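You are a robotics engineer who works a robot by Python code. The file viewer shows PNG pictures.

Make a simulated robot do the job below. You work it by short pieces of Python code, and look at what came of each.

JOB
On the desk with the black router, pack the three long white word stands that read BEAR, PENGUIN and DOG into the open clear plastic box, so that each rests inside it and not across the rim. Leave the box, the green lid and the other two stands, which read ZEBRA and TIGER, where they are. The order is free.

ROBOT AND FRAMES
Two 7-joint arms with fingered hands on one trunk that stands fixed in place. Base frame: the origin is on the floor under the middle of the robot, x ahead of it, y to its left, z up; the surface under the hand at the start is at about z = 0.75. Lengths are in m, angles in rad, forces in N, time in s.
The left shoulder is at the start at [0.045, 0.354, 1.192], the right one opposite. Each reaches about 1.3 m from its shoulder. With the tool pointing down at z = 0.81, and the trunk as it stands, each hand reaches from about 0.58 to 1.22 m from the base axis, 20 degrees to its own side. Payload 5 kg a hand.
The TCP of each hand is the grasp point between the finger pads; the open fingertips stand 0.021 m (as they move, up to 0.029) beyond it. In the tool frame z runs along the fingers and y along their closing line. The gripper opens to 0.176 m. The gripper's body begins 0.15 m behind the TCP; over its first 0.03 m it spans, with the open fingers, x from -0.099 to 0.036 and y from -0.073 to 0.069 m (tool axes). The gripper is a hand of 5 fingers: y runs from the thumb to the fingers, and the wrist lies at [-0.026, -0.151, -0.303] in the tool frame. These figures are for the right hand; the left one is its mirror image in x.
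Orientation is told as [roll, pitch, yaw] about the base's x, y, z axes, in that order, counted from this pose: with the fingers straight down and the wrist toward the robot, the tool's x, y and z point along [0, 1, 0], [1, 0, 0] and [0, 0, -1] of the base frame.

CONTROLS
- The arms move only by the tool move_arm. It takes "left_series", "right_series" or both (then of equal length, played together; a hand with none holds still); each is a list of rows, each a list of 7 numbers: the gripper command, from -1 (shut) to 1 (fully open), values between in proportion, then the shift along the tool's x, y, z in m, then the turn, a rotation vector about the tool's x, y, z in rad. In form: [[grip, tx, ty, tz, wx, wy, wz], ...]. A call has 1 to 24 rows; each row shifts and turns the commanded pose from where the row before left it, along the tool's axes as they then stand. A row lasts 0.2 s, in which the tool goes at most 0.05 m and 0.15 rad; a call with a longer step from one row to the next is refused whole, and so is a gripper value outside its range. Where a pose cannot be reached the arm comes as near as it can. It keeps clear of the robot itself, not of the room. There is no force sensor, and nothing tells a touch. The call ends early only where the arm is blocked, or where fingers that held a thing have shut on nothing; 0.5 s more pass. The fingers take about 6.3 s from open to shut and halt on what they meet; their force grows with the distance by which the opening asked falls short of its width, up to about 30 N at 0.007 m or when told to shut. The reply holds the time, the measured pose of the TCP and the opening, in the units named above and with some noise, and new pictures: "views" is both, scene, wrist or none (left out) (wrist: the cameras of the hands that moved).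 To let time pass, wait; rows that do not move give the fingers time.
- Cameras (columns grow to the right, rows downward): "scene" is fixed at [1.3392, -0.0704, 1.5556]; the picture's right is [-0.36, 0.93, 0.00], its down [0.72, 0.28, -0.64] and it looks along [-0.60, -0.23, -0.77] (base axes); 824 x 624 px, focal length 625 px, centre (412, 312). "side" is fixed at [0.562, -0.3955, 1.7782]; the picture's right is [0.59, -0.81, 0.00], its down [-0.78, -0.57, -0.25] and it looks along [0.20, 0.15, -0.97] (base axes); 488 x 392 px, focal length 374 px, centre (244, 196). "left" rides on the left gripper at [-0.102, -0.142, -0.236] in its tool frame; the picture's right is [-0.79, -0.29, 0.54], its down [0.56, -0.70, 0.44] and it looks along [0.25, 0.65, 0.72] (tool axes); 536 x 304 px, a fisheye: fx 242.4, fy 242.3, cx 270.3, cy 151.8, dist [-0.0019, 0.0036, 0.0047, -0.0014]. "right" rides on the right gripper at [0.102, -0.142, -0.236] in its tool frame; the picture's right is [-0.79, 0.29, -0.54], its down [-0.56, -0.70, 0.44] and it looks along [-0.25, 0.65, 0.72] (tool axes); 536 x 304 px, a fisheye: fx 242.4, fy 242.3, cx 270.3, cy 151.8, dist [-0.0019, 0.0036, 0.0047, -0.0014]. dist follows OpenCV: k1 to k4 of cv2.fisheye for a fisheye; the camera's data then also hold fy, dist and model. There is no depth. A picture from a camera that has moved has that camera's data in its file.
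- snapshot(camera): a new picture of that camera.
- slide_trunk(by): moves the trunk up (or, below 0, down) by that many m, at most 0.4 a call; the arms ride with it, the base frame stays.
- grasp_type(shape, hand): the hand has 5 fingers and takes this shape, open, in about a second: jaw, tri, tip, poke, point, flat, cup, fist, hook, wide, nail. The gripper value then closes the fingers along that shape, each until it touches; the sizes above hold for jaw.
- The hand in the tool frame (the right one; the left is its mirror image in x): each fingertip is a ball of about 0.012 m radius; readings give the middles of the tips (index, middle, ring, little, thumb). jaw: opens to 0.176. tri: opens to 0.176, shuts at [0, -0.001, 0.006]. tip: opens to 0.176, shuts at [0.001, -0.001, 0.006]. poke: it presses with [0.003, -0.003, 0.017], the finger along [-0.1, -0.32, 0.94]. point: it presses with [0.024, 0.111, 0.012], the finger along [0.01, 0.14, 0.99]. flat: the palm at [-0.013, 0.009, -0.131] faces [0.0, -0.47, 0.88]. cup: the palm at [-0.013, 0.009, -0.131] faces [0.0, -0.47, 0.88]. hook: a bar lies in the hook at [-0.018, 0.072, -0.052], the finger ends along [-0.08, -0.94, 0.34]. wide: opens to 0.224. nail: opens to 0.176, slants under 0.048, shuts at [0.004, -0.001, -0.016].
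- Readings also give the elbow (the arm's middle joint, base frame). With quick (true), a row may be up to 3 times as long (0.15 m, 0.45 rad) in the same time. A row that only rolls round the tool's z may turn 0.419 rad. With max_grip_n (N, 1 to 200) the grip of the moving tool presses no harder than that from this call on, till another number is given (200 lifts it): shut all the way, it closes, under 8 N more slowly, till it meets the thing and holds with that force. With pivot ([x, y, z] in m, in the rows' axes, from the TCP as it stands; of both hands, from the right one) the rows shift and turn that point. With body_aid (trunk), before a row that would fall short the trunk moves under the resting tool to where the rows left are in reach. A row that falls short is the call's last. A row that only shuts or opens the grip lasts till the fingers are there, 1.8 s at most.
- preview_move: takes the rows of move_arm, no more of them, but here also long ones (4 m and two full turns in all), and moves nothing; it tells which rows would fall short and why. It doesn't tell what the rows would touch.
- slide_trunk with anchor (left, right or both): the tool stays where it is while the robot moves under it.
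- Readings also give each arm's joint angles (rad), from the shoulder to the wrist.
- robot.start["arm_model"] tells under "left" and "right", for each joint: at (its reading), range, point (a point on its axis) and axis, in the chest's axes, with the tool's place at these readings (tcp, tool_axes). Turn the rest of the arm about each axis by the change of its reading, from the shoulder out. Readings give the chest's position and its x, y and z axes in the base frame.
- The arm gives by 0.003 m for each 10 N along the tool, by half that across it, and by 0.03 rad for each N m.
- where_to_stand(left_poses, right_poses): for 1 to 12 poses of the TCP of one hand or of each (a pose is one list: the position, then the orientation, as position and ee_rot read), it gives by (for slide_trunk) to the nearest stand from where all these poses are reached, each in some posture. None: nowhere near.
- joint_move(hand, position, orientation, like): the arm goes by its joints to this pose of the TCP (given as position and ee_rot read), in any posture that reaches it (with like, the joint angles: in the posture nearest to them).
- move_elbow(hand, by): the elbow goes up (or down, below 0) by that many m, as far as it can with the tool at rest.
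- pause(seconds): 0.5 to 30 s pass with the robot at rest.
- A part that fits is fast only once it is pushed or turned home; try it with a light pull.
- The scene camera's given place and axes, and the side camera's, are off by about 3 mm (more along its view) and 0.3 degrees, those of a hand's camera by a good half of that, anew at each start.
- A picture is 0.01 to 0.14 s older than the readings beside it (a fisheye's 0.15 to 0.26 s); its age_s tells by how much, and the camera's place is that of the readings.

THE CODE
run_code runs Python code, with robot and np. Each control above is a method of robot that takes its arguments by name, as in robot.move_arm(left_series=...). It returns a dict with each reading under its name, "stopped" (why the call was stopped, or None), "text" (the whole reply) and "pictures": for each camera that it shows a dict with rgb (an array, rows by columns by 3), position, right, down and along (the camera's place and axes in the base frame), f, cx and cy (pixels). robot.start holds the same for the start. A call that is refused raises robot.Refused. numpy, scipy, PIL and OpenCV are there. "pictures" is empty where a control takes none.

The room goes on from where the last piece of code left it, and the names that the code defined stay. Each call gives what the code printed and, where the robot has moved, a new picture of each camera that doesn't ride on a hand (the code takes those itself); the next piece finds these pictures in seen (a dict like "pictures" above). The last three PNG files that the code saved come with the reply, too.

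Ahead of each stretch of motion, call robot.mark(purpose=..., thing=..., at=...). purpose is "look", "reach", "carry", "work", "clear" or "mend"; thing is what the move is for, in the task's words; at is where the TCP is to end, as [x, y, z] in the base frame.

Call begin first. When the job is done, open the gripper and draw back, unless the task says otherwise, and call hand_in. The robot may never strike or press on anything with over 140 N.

Request:
begin()

```text
The code runs in /workdir/runs/start0.
t: 0.0
left_position: [0.7341, -0.0069, 1.0925]
left_ee_rot: [0.001, 0.0, -0.001]
left_gripper_width: 0.1759
left_shape: jaw
left_fingertips: [[-0.011, 0.1002, 0.006], [0.0186, 0.0995, 0.0074], [0.0482, 0.1008, -0.0004], [0.0755, 0.0979, -0.0324], [0.0002, -0.1012, 0.0039]]
left_joint angles: [1.546, 0.166, -0.984, 1.805, 0.824, -2.037, 1.215]
left_elbow: [0.5416, 0.4047, 1.1551]
right_position: [0.7056, -0.5338, 1.0498]
right_ee_rot: [-0.001, 0.003, 0.0]
right_gripper_width: 0.1757
right_shape: jaw
right_fingertips: [[0.0105, 0.1001, 0.0068], [-0.0193, 0.1001, 0.0066], [-0.0476, 0.1013, 0.0012], [-0.0744, 0.0984, -0.0323], [-0.0002, -0.101, 0.0036]]
right_joint angles: [1.023, 1.093, -0.365, 2.059, 1.129, -1.728, 0.602]
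right_elbow: [0.2593, -0.7927, 1.0747]
trunk travel left (down, up): [-0.352, 0.449]
chest position: [0.042, 0.0001, 1.1933]
chest axes: [[0.9937, -0.0002, -0.1123], [0.0002, 1.0, 0.0001], [0.1123, -0.0001, 0.9937]]
at 0 s; pictures: scene, side
```

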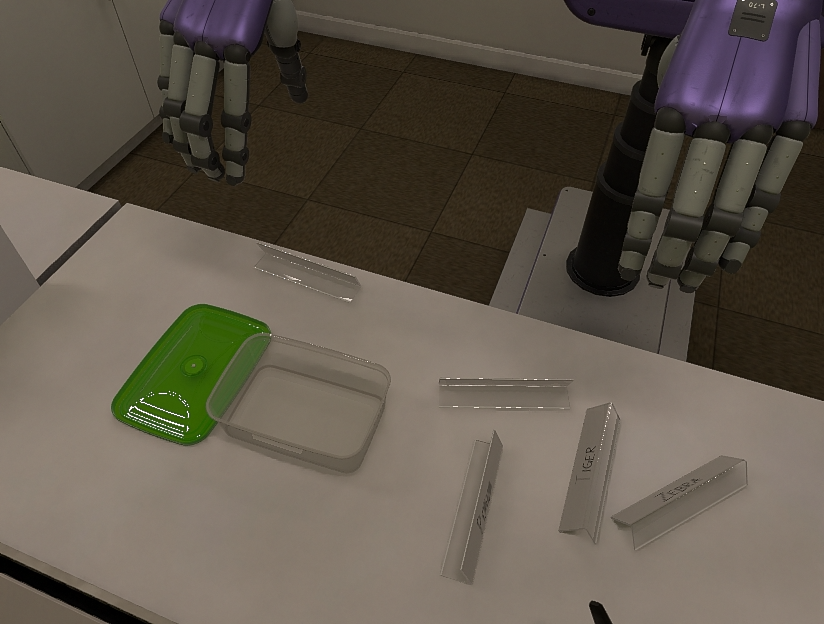

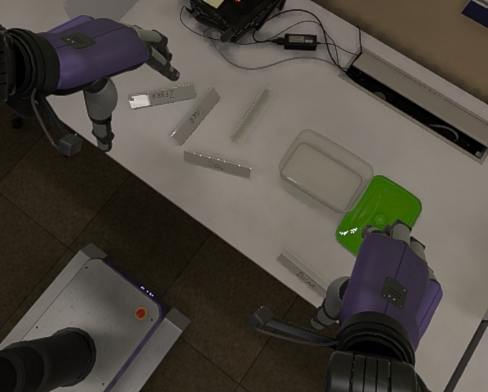

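```python
from PIL import Image
import cv2, json
print(robot.start.keys())
print(robot.start['arm_model'])
P={}
for c in ['scene','side','left','right']:
    r=robot.snapshot(camera=c)
    P[c]=r['pictures'][c]
    print(c,{k:v for k,v in P[c].items() if k!='rgb'})
    Image.fromarray(P[c]['rgb']).save(f'{c}0.png')
def crop(p,box,s,name,gain=1.5):
    im=np.clip(p['rgb'].astype(float)*gain,0,255).astype(np.uint8)
    im=Image.fromarray(im).crop(box)
    im=im.resize((int(im.width*s),int(im.height*s)),Image.BICUBIC); im.save(name)
crop(P['left'],(0,0,536,304),2.5,'a.png')
crop(P['right'],(0,0,536,304),2.5,'b.png')
crop(P['side'],(110,60,430,310),4,'c.png')
```

```text
dict_keys(['stopped', 'text', 't', 'left_position', 'left_ee_rot', 'left_gripper_width', 'left_shape', 'left_fingertips', 'left_joint angles', 'left_elbow', 'right_position', 'right_ee_rot', 'right_gripper_width', 'right_shape', 'right_fingertips', 'right_joint angles', 'right_elbow', 'trunk travel left (down, up)', 'chest position', 'chest axes', 'pictures', 'arm_model'])
{'left': {'at': [1.54654, 0.16581, -0.98367, 1.80537, 0.82345, -2.03767, 1.21475], 'range': [[-1.15192, 2.96706], [-0.40143, 2.56563], [-2.56563, 2.56563], [0.03491, 2.51327], [-2.86234, 2.86234], [-2.00713, 2.00713], [-3.00197, 3.00197]], 'point': [[0.0028, 0.2685, -0.001], [0.0028, 0.3542, -0.001], [0.1505, 0.3789, -0.0024], [0.5004, 0.4064, 0.0145], [0.5235, 0.2819, 0.0985], [0.4952, 0.0196, 0.2676], [0.5335, 0.0196, 0.2282]], 'axis': [[0.0, -1.0, 0.0001], [0.0098, 0.0001, 1.0], [-0.9863, -0.165, 0.0097], [0.0832, -0.5464, -0.8334], [0.0904, 0.837, -0.5397], [-0.6714, -0.349, -0.6538], [-0.6976, -0.0003, 0.7165]], 'slides': [False, False, False, False, False, False, False], 'tcp': [0.6828, -0.0066, -0.0137], 'tool_axes': [[-0.0006, 1.0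, -0.0002], [0.992, 0.0006, 0.1259], [0.1259, -0.0001, -0.992]]}, 'right': {'at': [1.02206, 1.09205, -0.3639, 2.05914, 1.12993, -1.7284, 0.60196], 'range': [[-1.15192, 2.96706], [-0.40143, 2.56563], [-2.56563, 2.56563], [0.03491, 2.51327], [-2.86234, 2.86234], [-2.00713, 2.00713], [-3.00197, 3.00197]], 'point': [[0.0028, -0.2683, -0.0009], [0.0028, -0.354, -0.0009], [0.0622, -0.487, -0.036], [0.2282, -0.7911, -0.0943], [0.3239, -0.7343, 0.0092], [0.4726, -0.5585, 0.2217], [0.5109, -0.5585, 0.1822]], 'axis': [[0.0, -1.0, 0.0001], [-0.5092, -0.0001, -0.8606], [0.3965, -0.8876, -0.2345], [-0.5326, -0.4304, 0.7287], [0.4744, 0.5612, 0.6782], [0.4066, -0.823, 0.3967], [0.6966, -0.0016, -0.7174]], 'slides': [False, False, False, False, False, False, False], 'tcp': [0.6598, -0.5329, -0.0599], 'tool_axes': [[-0.0004, 1.0, -0.0026], [0.9922, 0.0007, 0.1246], [0.1246, -0.0026, -0.9922]]}}
scene {'position': array([ 1.3392, -0.0704,  1.5556]), 'right': array([-0.3605,  0.9328,  0.    ]), 'down': array([ 0.7175,  0.2773, -0.6389]), 'along': array([-0.596 , -0.2303, -0.7693]), 'f': 625.1, 'cx': 412.0, 'cy': 312.0, 'age_s': 0.043}
side {'position': array([ 0.562 , -0.3955,  1.7782]), 'right': array([ 0.586 , -0.8103,  0.    ]), 'down': array([-0.7841, -0.567 , -0.2524]), 'along': array([ 0.2045,  0.1479, -0.9676]), 'f': 374.0, 'cx': 244.0, 'cy': 196.0, 'age_s': 0.074}
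left {'position': array([ 0.5918, -0.109 ,  1.3303]), 'right': array([-0.2869, -0.791 , -0.5404]), 'down': array([-0.7032,  0.557 , -0.442 ]), 'along': array([ 0.6506,  0.2532, -0.716 ]), 'f': 242.4, 'cx': 270.3, 'cy': 151.8, 'fy': 242.3, 'dist': array([-0.0019,  0.0036,  0.0047, -0.0014]), 'model': 'fisheye', 'age_s': 0.193}
right {'position': array([ 0.5638, -0.4319,  1.2852]), 'right': array([ 0.2889, -0.7899,  0.5409]), 'down': array([-0.7037, -0.5583, -0.4395]), 'along': array([ 0.6492, -0.2536, -0.7171]), 'f': 242.4, 'cx': 270.3, 'cy': 151.8, 'fy': 242.3, 'dist': array([-0.0019,  0.0036,  0.0047, -0.0014]), 'model': 'fisheye', 'age_s': 0.182}
at 0 s; pictures: a.png, b.png, c.png
```

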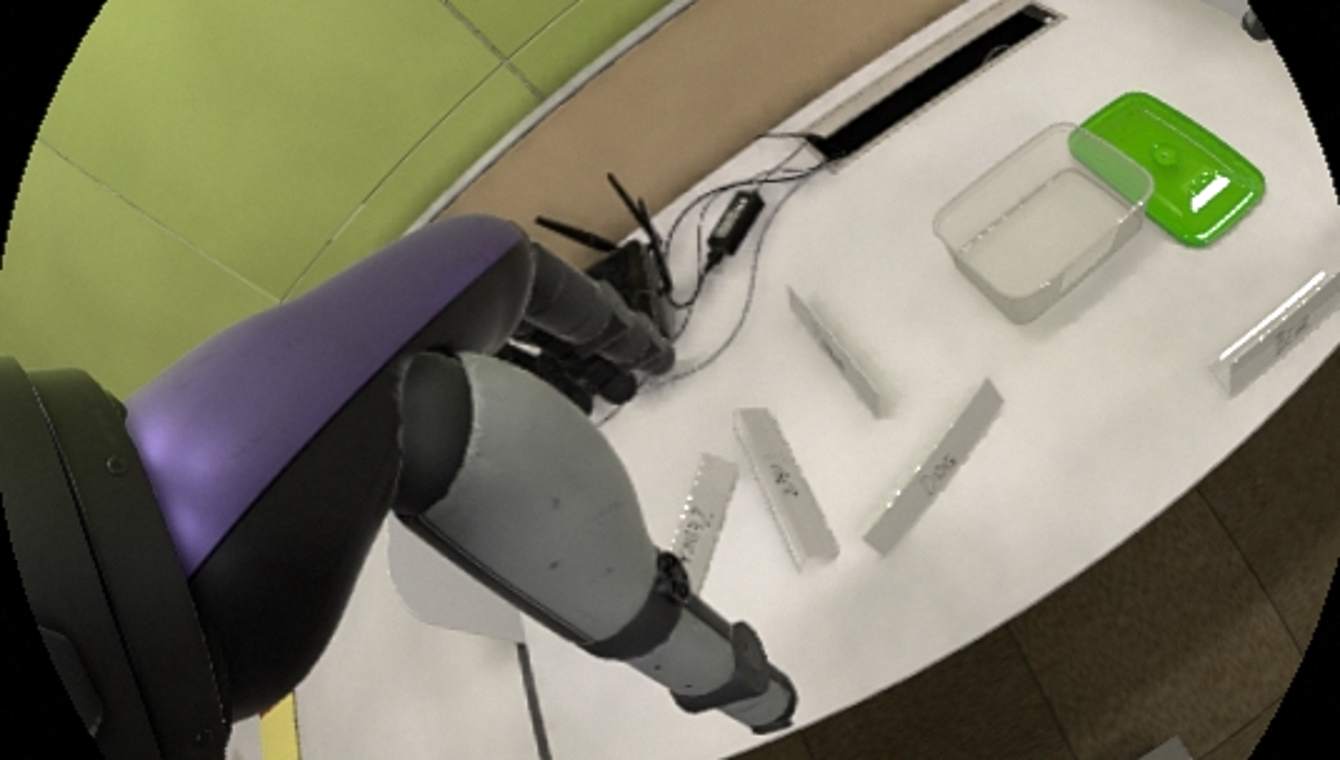

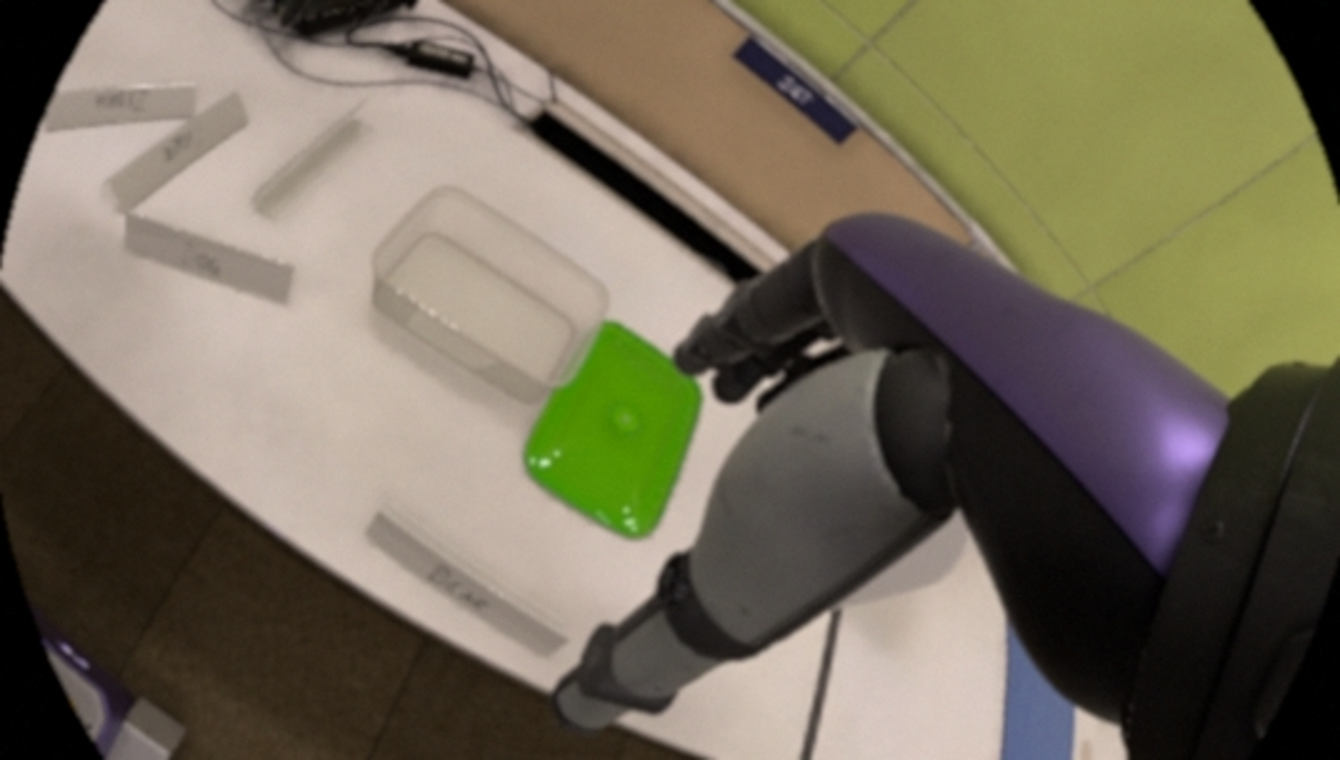

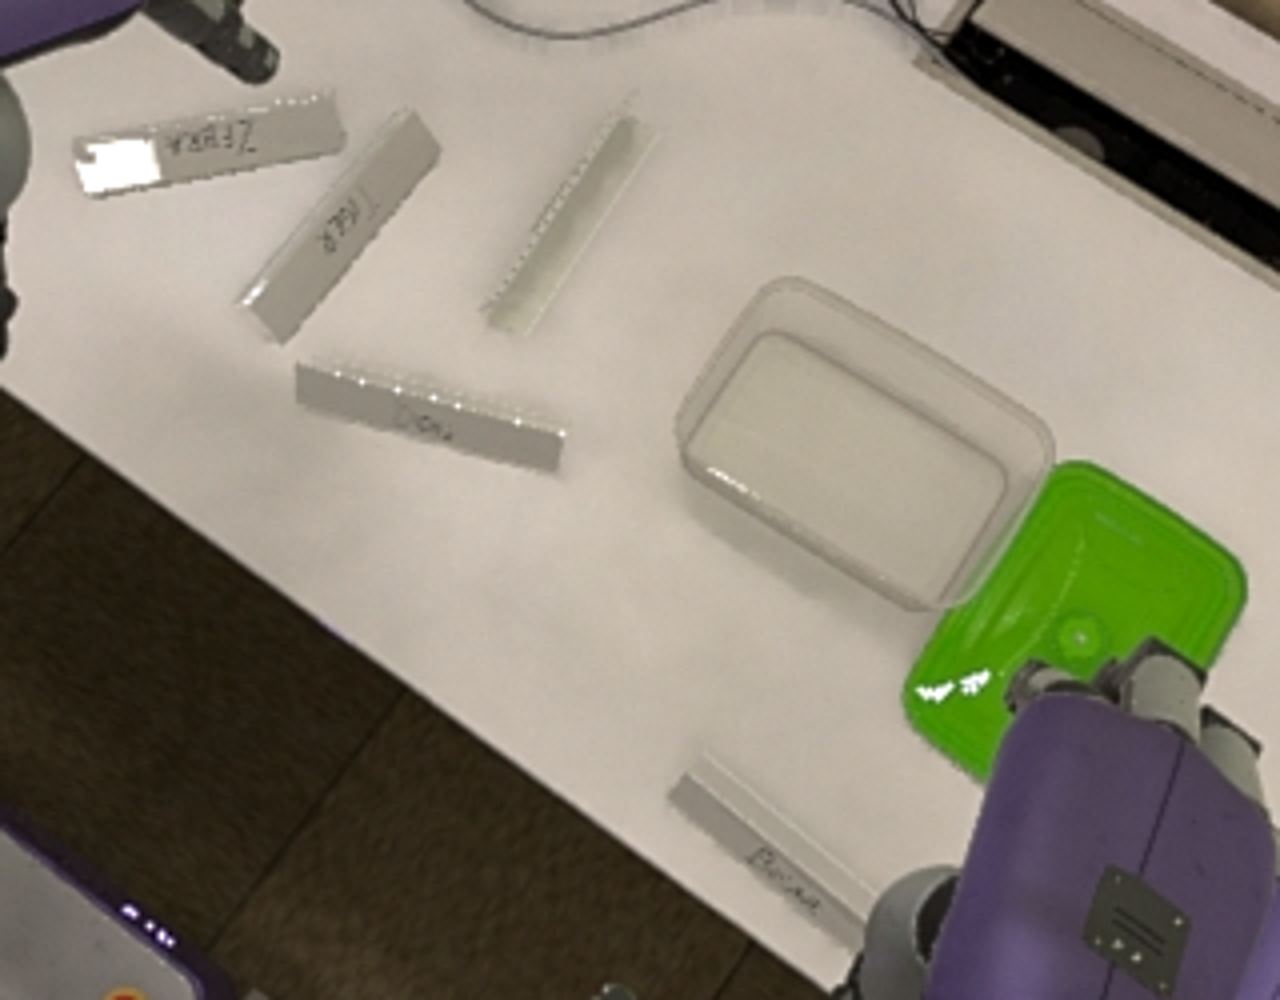

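```python
def avg(c,n=8):
    ps=[robot.snapshot(camera=c)['pictures'][c] for _ in range(n)]
    p=dict(ps[-1]); p['rgb']=np.mean([q['rgb'].astype(float) for q in ps],0); return p
for c in P: P[c]=avg(c,8)
from PIL import ImageDraw
def zoom(p,box,s,name=None,lo=None,hi=None,grid=20,lines=None):
    a=np.asarray(p['rgb'],float)[box[1]:box[3],box[0]:box[2]]
    if lo is None: lo=np.percentile(a,0.5)
    if hi is None: hi=np.percentile(a,99.5)
    a=np.clip((a-lo)/(hi-lo)*255,0,255).astype(np.uint8)
    im=Image.fromarray(a).resize((int(a.shape[1]*s),int(a.shape[0]*s)),Image.BICUBIC)
    d=ImageDraw.Draw(im)
    if grid:
        for u in range((box[0]//grid+1)*grid,box[2],grid):
            x=(u-box[0]+.5)*s; d.line([(x,0),(x,8)],fill=(255,0,0)); d.text((x+2,8),str(u),fill=(255,0,0))
        for v in range((box[1]//grid+1)*grid,box[3],grid):
            y=(v-box[1]+.5)*s; d.line([(0,y),(8,y)],fill=(255,0,0)); d.text((10,y-4),str(v),fill=(255,0,0))
    if lines:
        for L,col in lines:
            uv=np.array([proj(p,x) for x in L]); xy=(uv-np.array(box[:2])+.5)*s
            if len(xy)==1: d.ellipse([xy[0,0]-3,xy[0,1]-3,xy[0,0]+3,xy[0,1]+3],outline=col)
            else: d.line([tuple(q) for q in xy],fill=col)
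    if name: im.save(name)
    return im
def proj(p,X):
    d=np.asarray(X,float)-p['position']; x,y,z=d@p['right'],d@p['down'],d@p['along']
    if p.get('model')=='fisheye':
        r=np.hypot(x,y); th=np.arctan2(r,z); k=p['dist']; td=th*(1+k[0]*th**2+k[1]*th**4+k[2]*th**6+k[3]*th**8)
        return np.array([p['cx']+p['f']*td*x/r,p['cy']+p['fy']*td*y/r])
    return np.array([p['cx']+p['f']*x/z,p['cy']+p['f']*y/z])
def ray(p,uv):
    x=(uv[0]-p['cx'])/p['f']; y=(uv[1]-p['cy'])/p.get('fy',p['f'])
    if p.get('model')=='fisheye':
        td=np.hypot(x,y); th=td; k=p['dist']
        for _ in range(20): th=td/(1+k[0]*th**2+k[1]*th**4+k[2]*th**6+k[3]*th**8)
        v=np.array([np.sin(th)*x/td,np.sin(th)*y/td,np.cos(th)])
    else: v=np.array([x,y,1.])
    d=v[0]*p['right']+v[1]*p['down']+v[2]*p['along']; return d/np.linalg.norm(d)
def onz(p,uv,z):
    d=ray(p,uv); return p['position']+d*(z-p['position'][2])/d[2]
def tri(obs):
    A=np.zeros((3,3));b=np.zeros(3)
    for p,uv in obs:
        d=ray(p,uv);M=np.eye(3)-np.outer(d,d);A+=M;b+=M@p['position']
    X=np.linalg.solve(A,b); return X,[np.round(proj(p,X)-uv,1) for p,uv in obs]
zoom(P['scene'],(420,360,640,600),5,'a.png')
zoom(P['scene'],(230,220,390,320),8,'b.png')
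zoom(P['scene'],(540,390,770,570),5,'c.png')
```

```text
at 0 s; pictures: a.png, b.png, c.png
```

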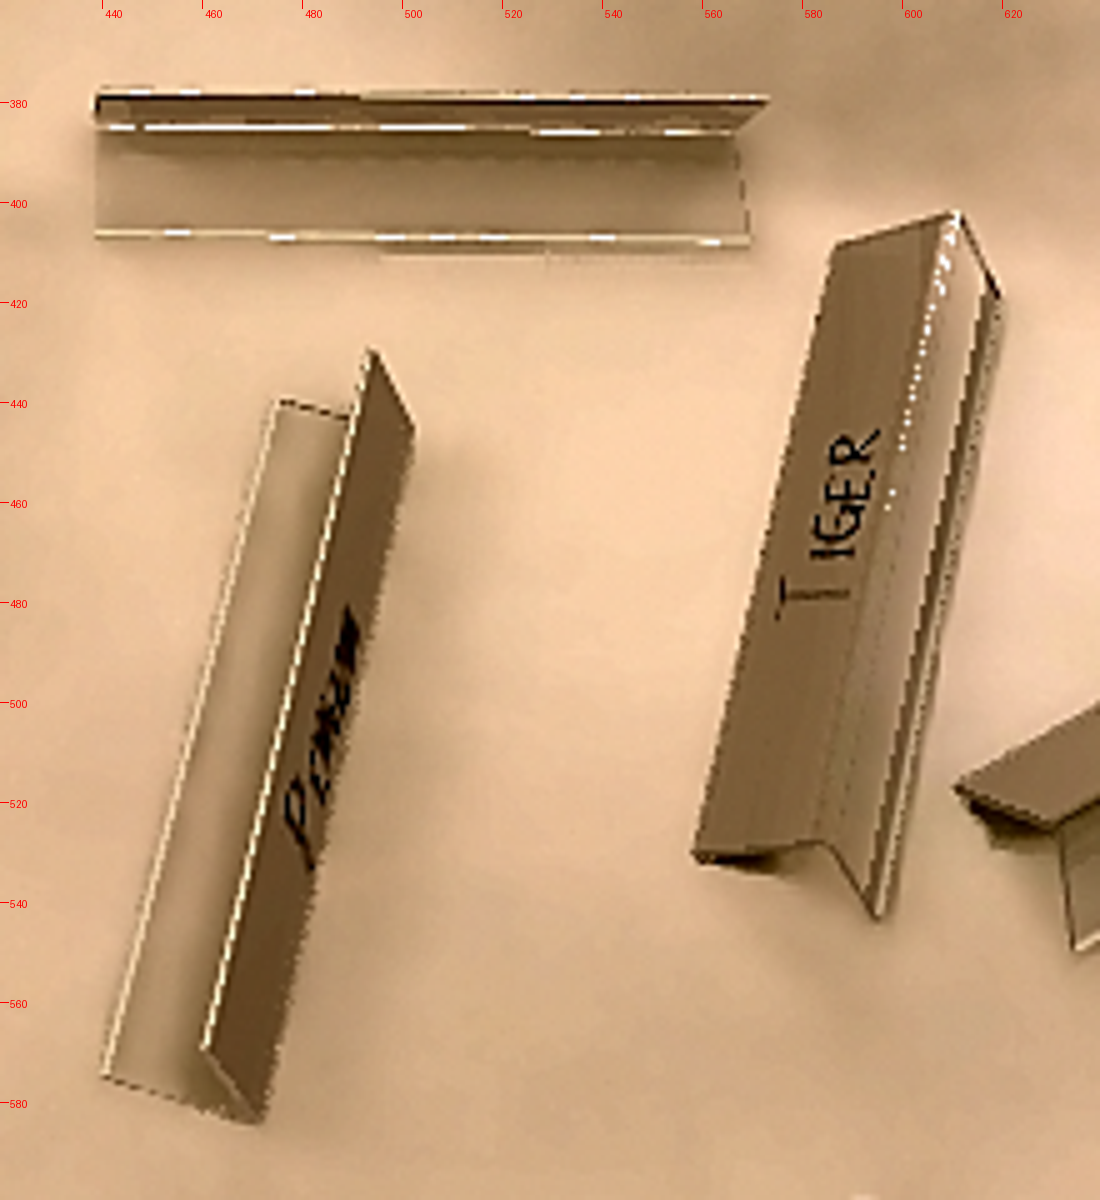

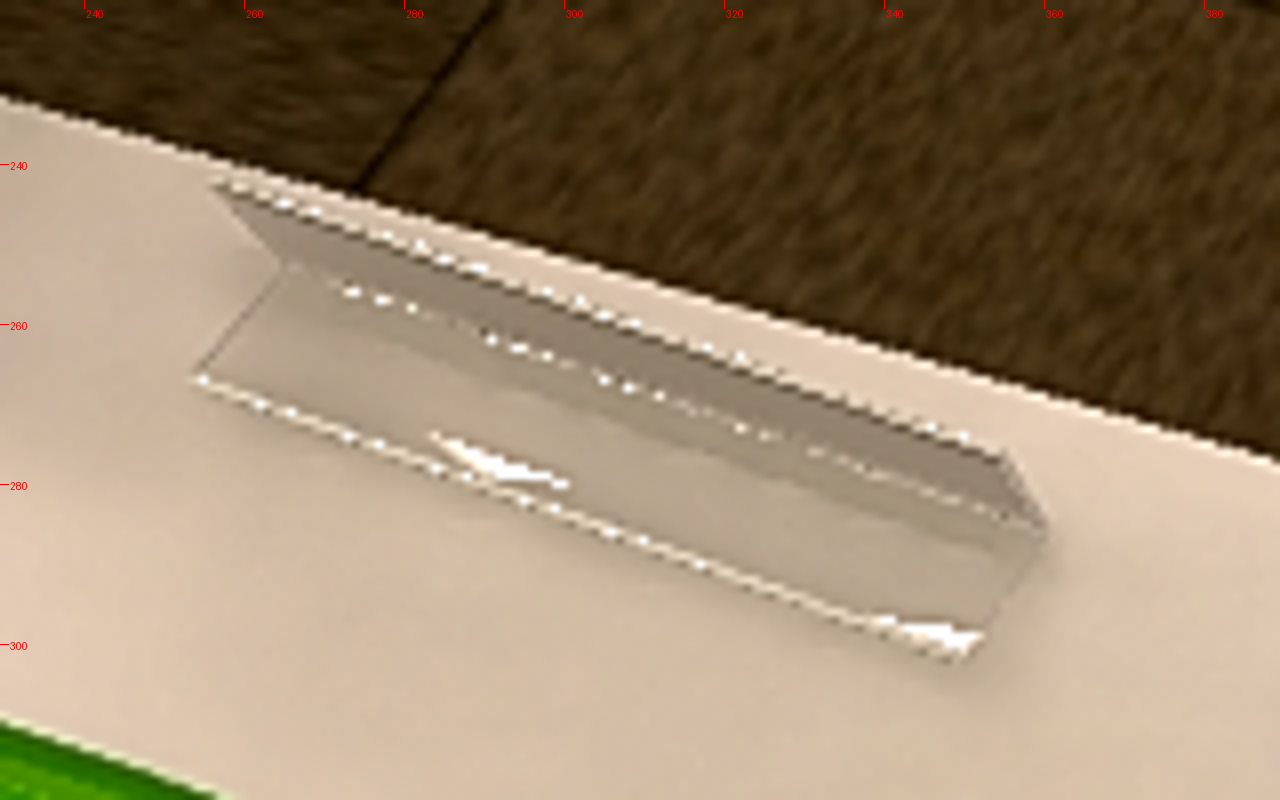

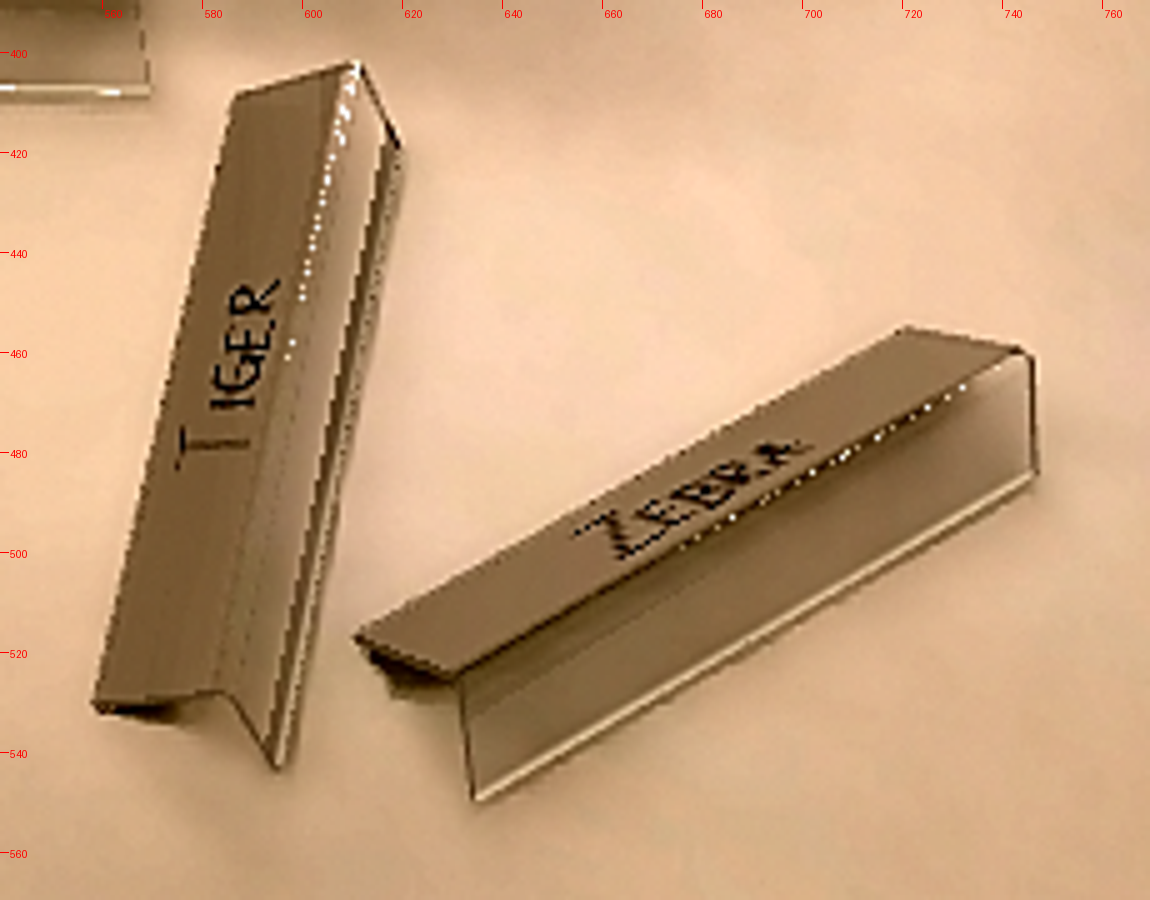

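```python
zoom(P['side'],(165,75,285,190),9,'a.png',grid=10)
zoom(P['left'],(285,100,415,235),8,'b.png',grid=10)
zoom(P['scene'],(190,320,410,490),6,'c.png',lo=50,hi=160,grid=10)
```

```text
at 0 s; pictures: a.png, b.png, c.png
```

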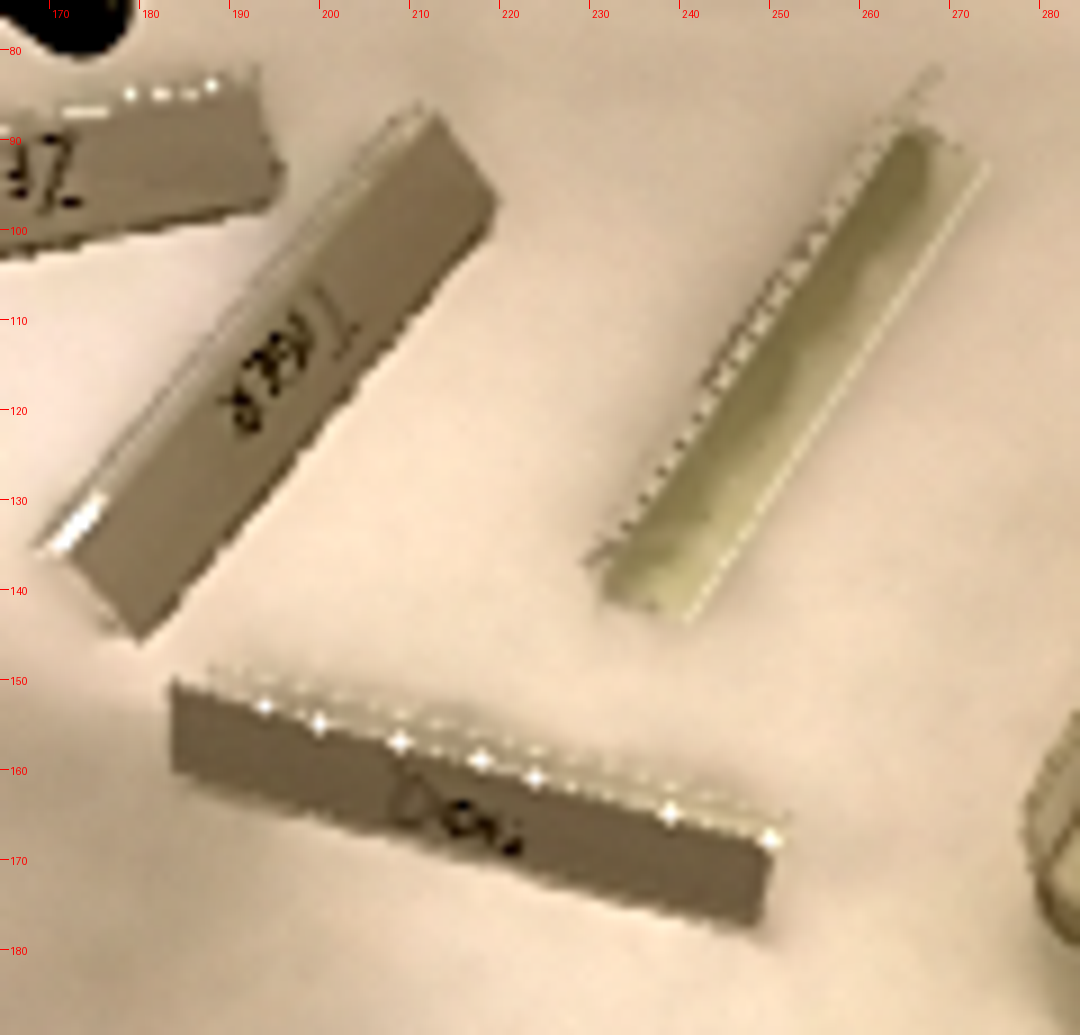

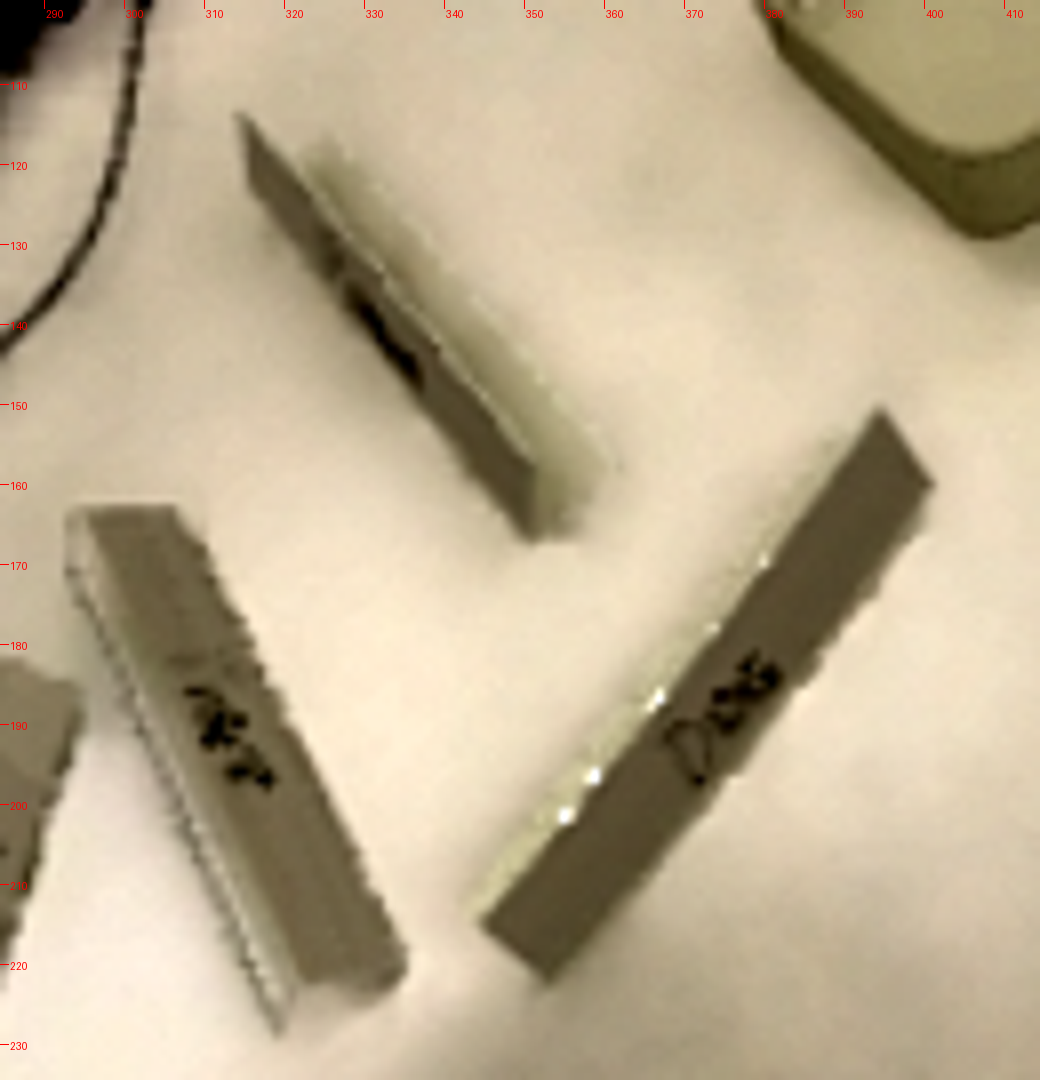

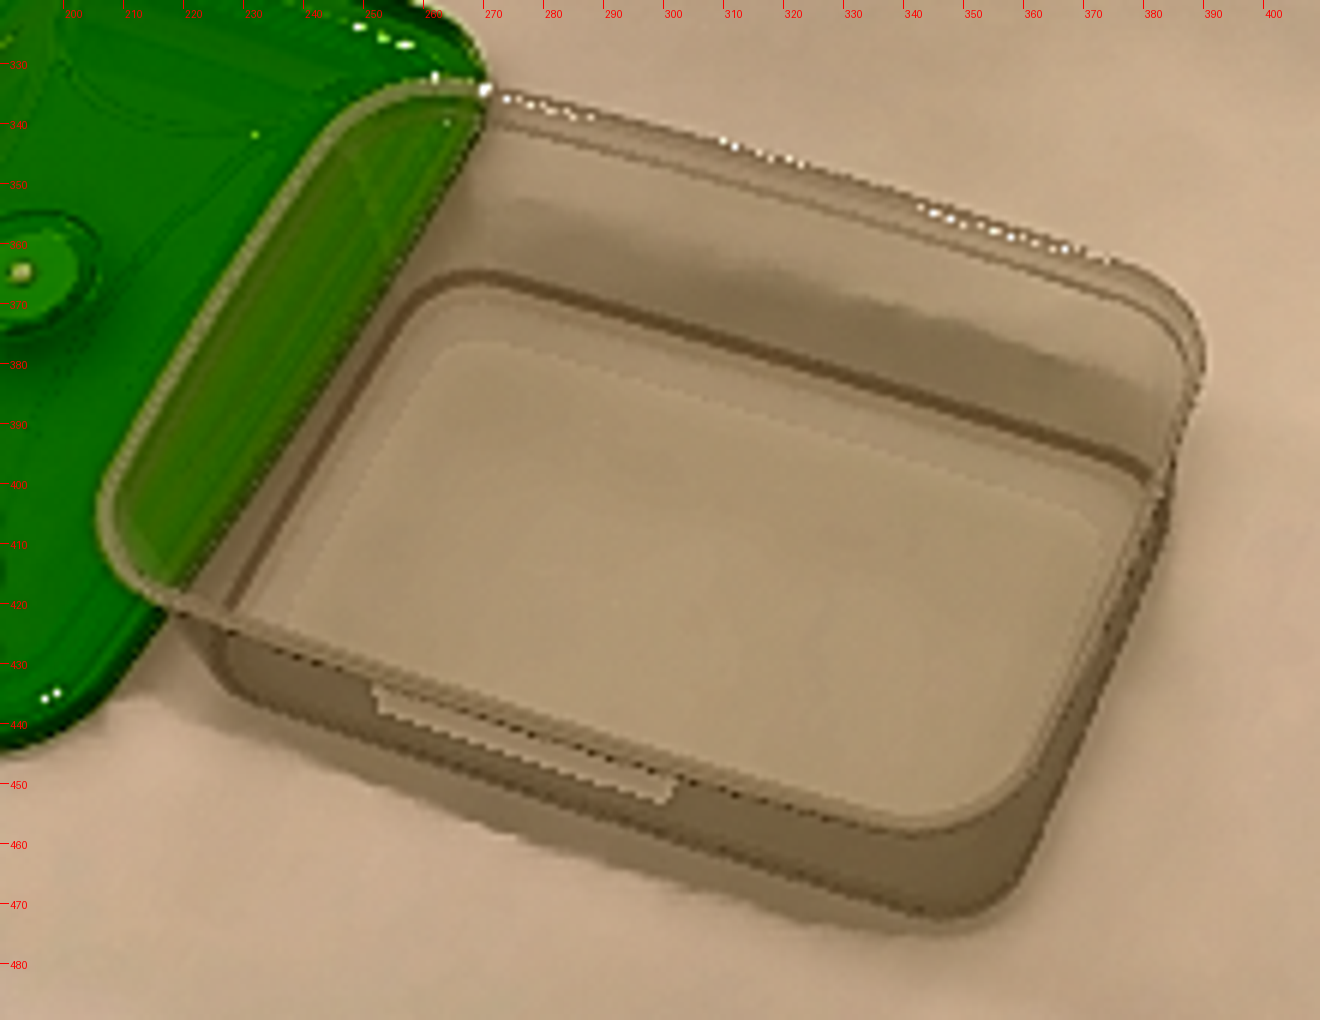

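```python
def zz(box,s): return lambda x,y:(x/s+box[0]-.5,y/s+box[1]-.5)
sc=zz((420,360),5); sd=zz((165,75),9); lf=zz((285,100),8); sb=zz((230,220),8)
S,D,L,Rr=P['scene'],P['side'],P['left'],P['right']
np.set_printoptions(precision=4,suppress=True,linewidth=150)
obs={
'dog top R':[(S,sc(96,92)),(D,sd(776,843)),(L,lf(880,403))],
'dog top L':[(S,sc(770,98)),(D,sd(172,678)),(L,lf(478,924))],
'dog heel R':[(S,sc(96,130)),(D,sd(759,929)),(L,lf(935,486))],
'dog heel L':[(S,sc(735,134)),(D,sd(172,770)),(L,lf(548,985))],
'dog toe R':[(S,sc(95,236)),(D,sd(790,818))],
'dog toe L':[(S,sc(750,243)),(D,sd(208,664))],
'pen top near':[(S,sc(371,348)),(D,sd(586,565)),(L,lf(535,462))],
'pen top far':[(S,sc(204,1048)),(D,sd(940,66)),(L,lf(238,110))],
'pen heel near':[(S,sc(416,432)),(L,lf(531,545))],
'pen heel far':[(S,sc(262,1124)),(L,lf(250,187))],
'pen toe near':[(S,sc(277,400)),(D,sd(690,625))],
'pen toe far':[(S,sc(103,1076)),(D,sd(992,167))],
}
X={}
for k,o in obs.items():
    X[k],e=tri(o); print(k,X[k],e, onz(S,o[0][1],.75))
for k,uv in {'top R':(213,183),'top L':(1005,452),'heel R':(285,265),'heel L':(1048,528),'toe R':(193,378),'toe L':(958,662)}.items():
    print('bear',k,onz(S,sb(*uv),.78 if 'top' in k else .75))
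zoom(P['right'],(135,190,240,275),10,'a.png',grid=10)
zoom(P['side'],(265,115,395,305),6,'b.png',lo=70,hi=160,grid=10)
zoom(P['left'],(365,35,536,170),7,'c.png',lo=90,hi=170,grid=10)
```

```text
dog top R [ 0.85   -0.2144  0.7935] [array([ 2.2, -0.1]), array([ 1.2, -1. ]), array([1.3, 0.7])] [ 0.8233 -0.2256  0.75  ]
dog top L [ 0.782  -0.0306  0.7949] [array([ 2.3, -0.2]), array([ 1. , -0.5]), array([1.1, 0.4])] [ 0.7507 -0.0315  0.75  ]
dog heel R [ 0.8355 -0.2191  0.7507] [array([ 1.4, -0.3]), array([ 1.2, -0.9]), array([0.8, 0.9])] [ 0.8364 -0.221   0.75  ]
dog heel L [ 0.7673 -0.035   0.7523] [array([ 2.8, -0.2]), array([ 1.3, -0.6]), array([1.2, 0.6])] [ 0.7675 -0.0387  0.75  ]
dog toe R [ 0.8694 -0.2064  0.7481] [array([ 2. , -0.1]), array([1. , 0.2])] [ 0.8717 -0.2088  0.75  ]
dog toe L [ 0.801  -0.0226  0.7487] [array([ 2.8, -0.3]), array([1.3, 0.5])] [ 0.8038 -0.0264  0.75  ]
pen top near [ 0.8974 -0.1143  0.7919] [array([ 4.2, -1.8]), array([ 3.4, -2.2]), array([1.8, 2.6])] [ 0.8782 -0.1215  0.75  ]
pen top far [ 1.0971 -0.1004  0.7981] [array([2.2, 0. ]), array([ 0.3, -1.1]), array([1.4, 0.1])] [ 1.0826 -0.1049  0.75  ]
pen heel near [ 0.9023 -0.1     0.7553] [array([1.3, 0.3]), array([ 0.5, -0.4])] [ 0.8995 -0.102   0.75  ]
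pen heel far [ 1.0981 -0.0844  0.7616] [array([1. , 0.3]), array([ 0.3, -0.2])] [ 1.0947 -0.0859  0.75  ]
pen toe near [ 0.9034 -0.1403  0.7502] [array([ 1.2, -0.1]), array([0.6, 0.2])] [ 0.9041 -0.1419  0.75  ]
pen toe far [ 1.098  -0.1251  0.7513] [array([ 0.9, -0.1]), array([0.3, 0.1])] [ 1.098  -0.1262  0.75  ]
bear top R [ 0.6882 -0.619   0.78  ]
bear top L [ 0.6991 -0.421   0.78  ]
bear heel R [ 0.6804 -0.6113  0.75  ]
bear heel L [ 0.6915 -0.4165  0.75  ]
bear toe R [ 0.7191 -0.6127  0.75  ]
bear toe L [ 0.7334 -0.4187  0.75  ]
at 0 s; pictures: a.png, b.png, c.png
```

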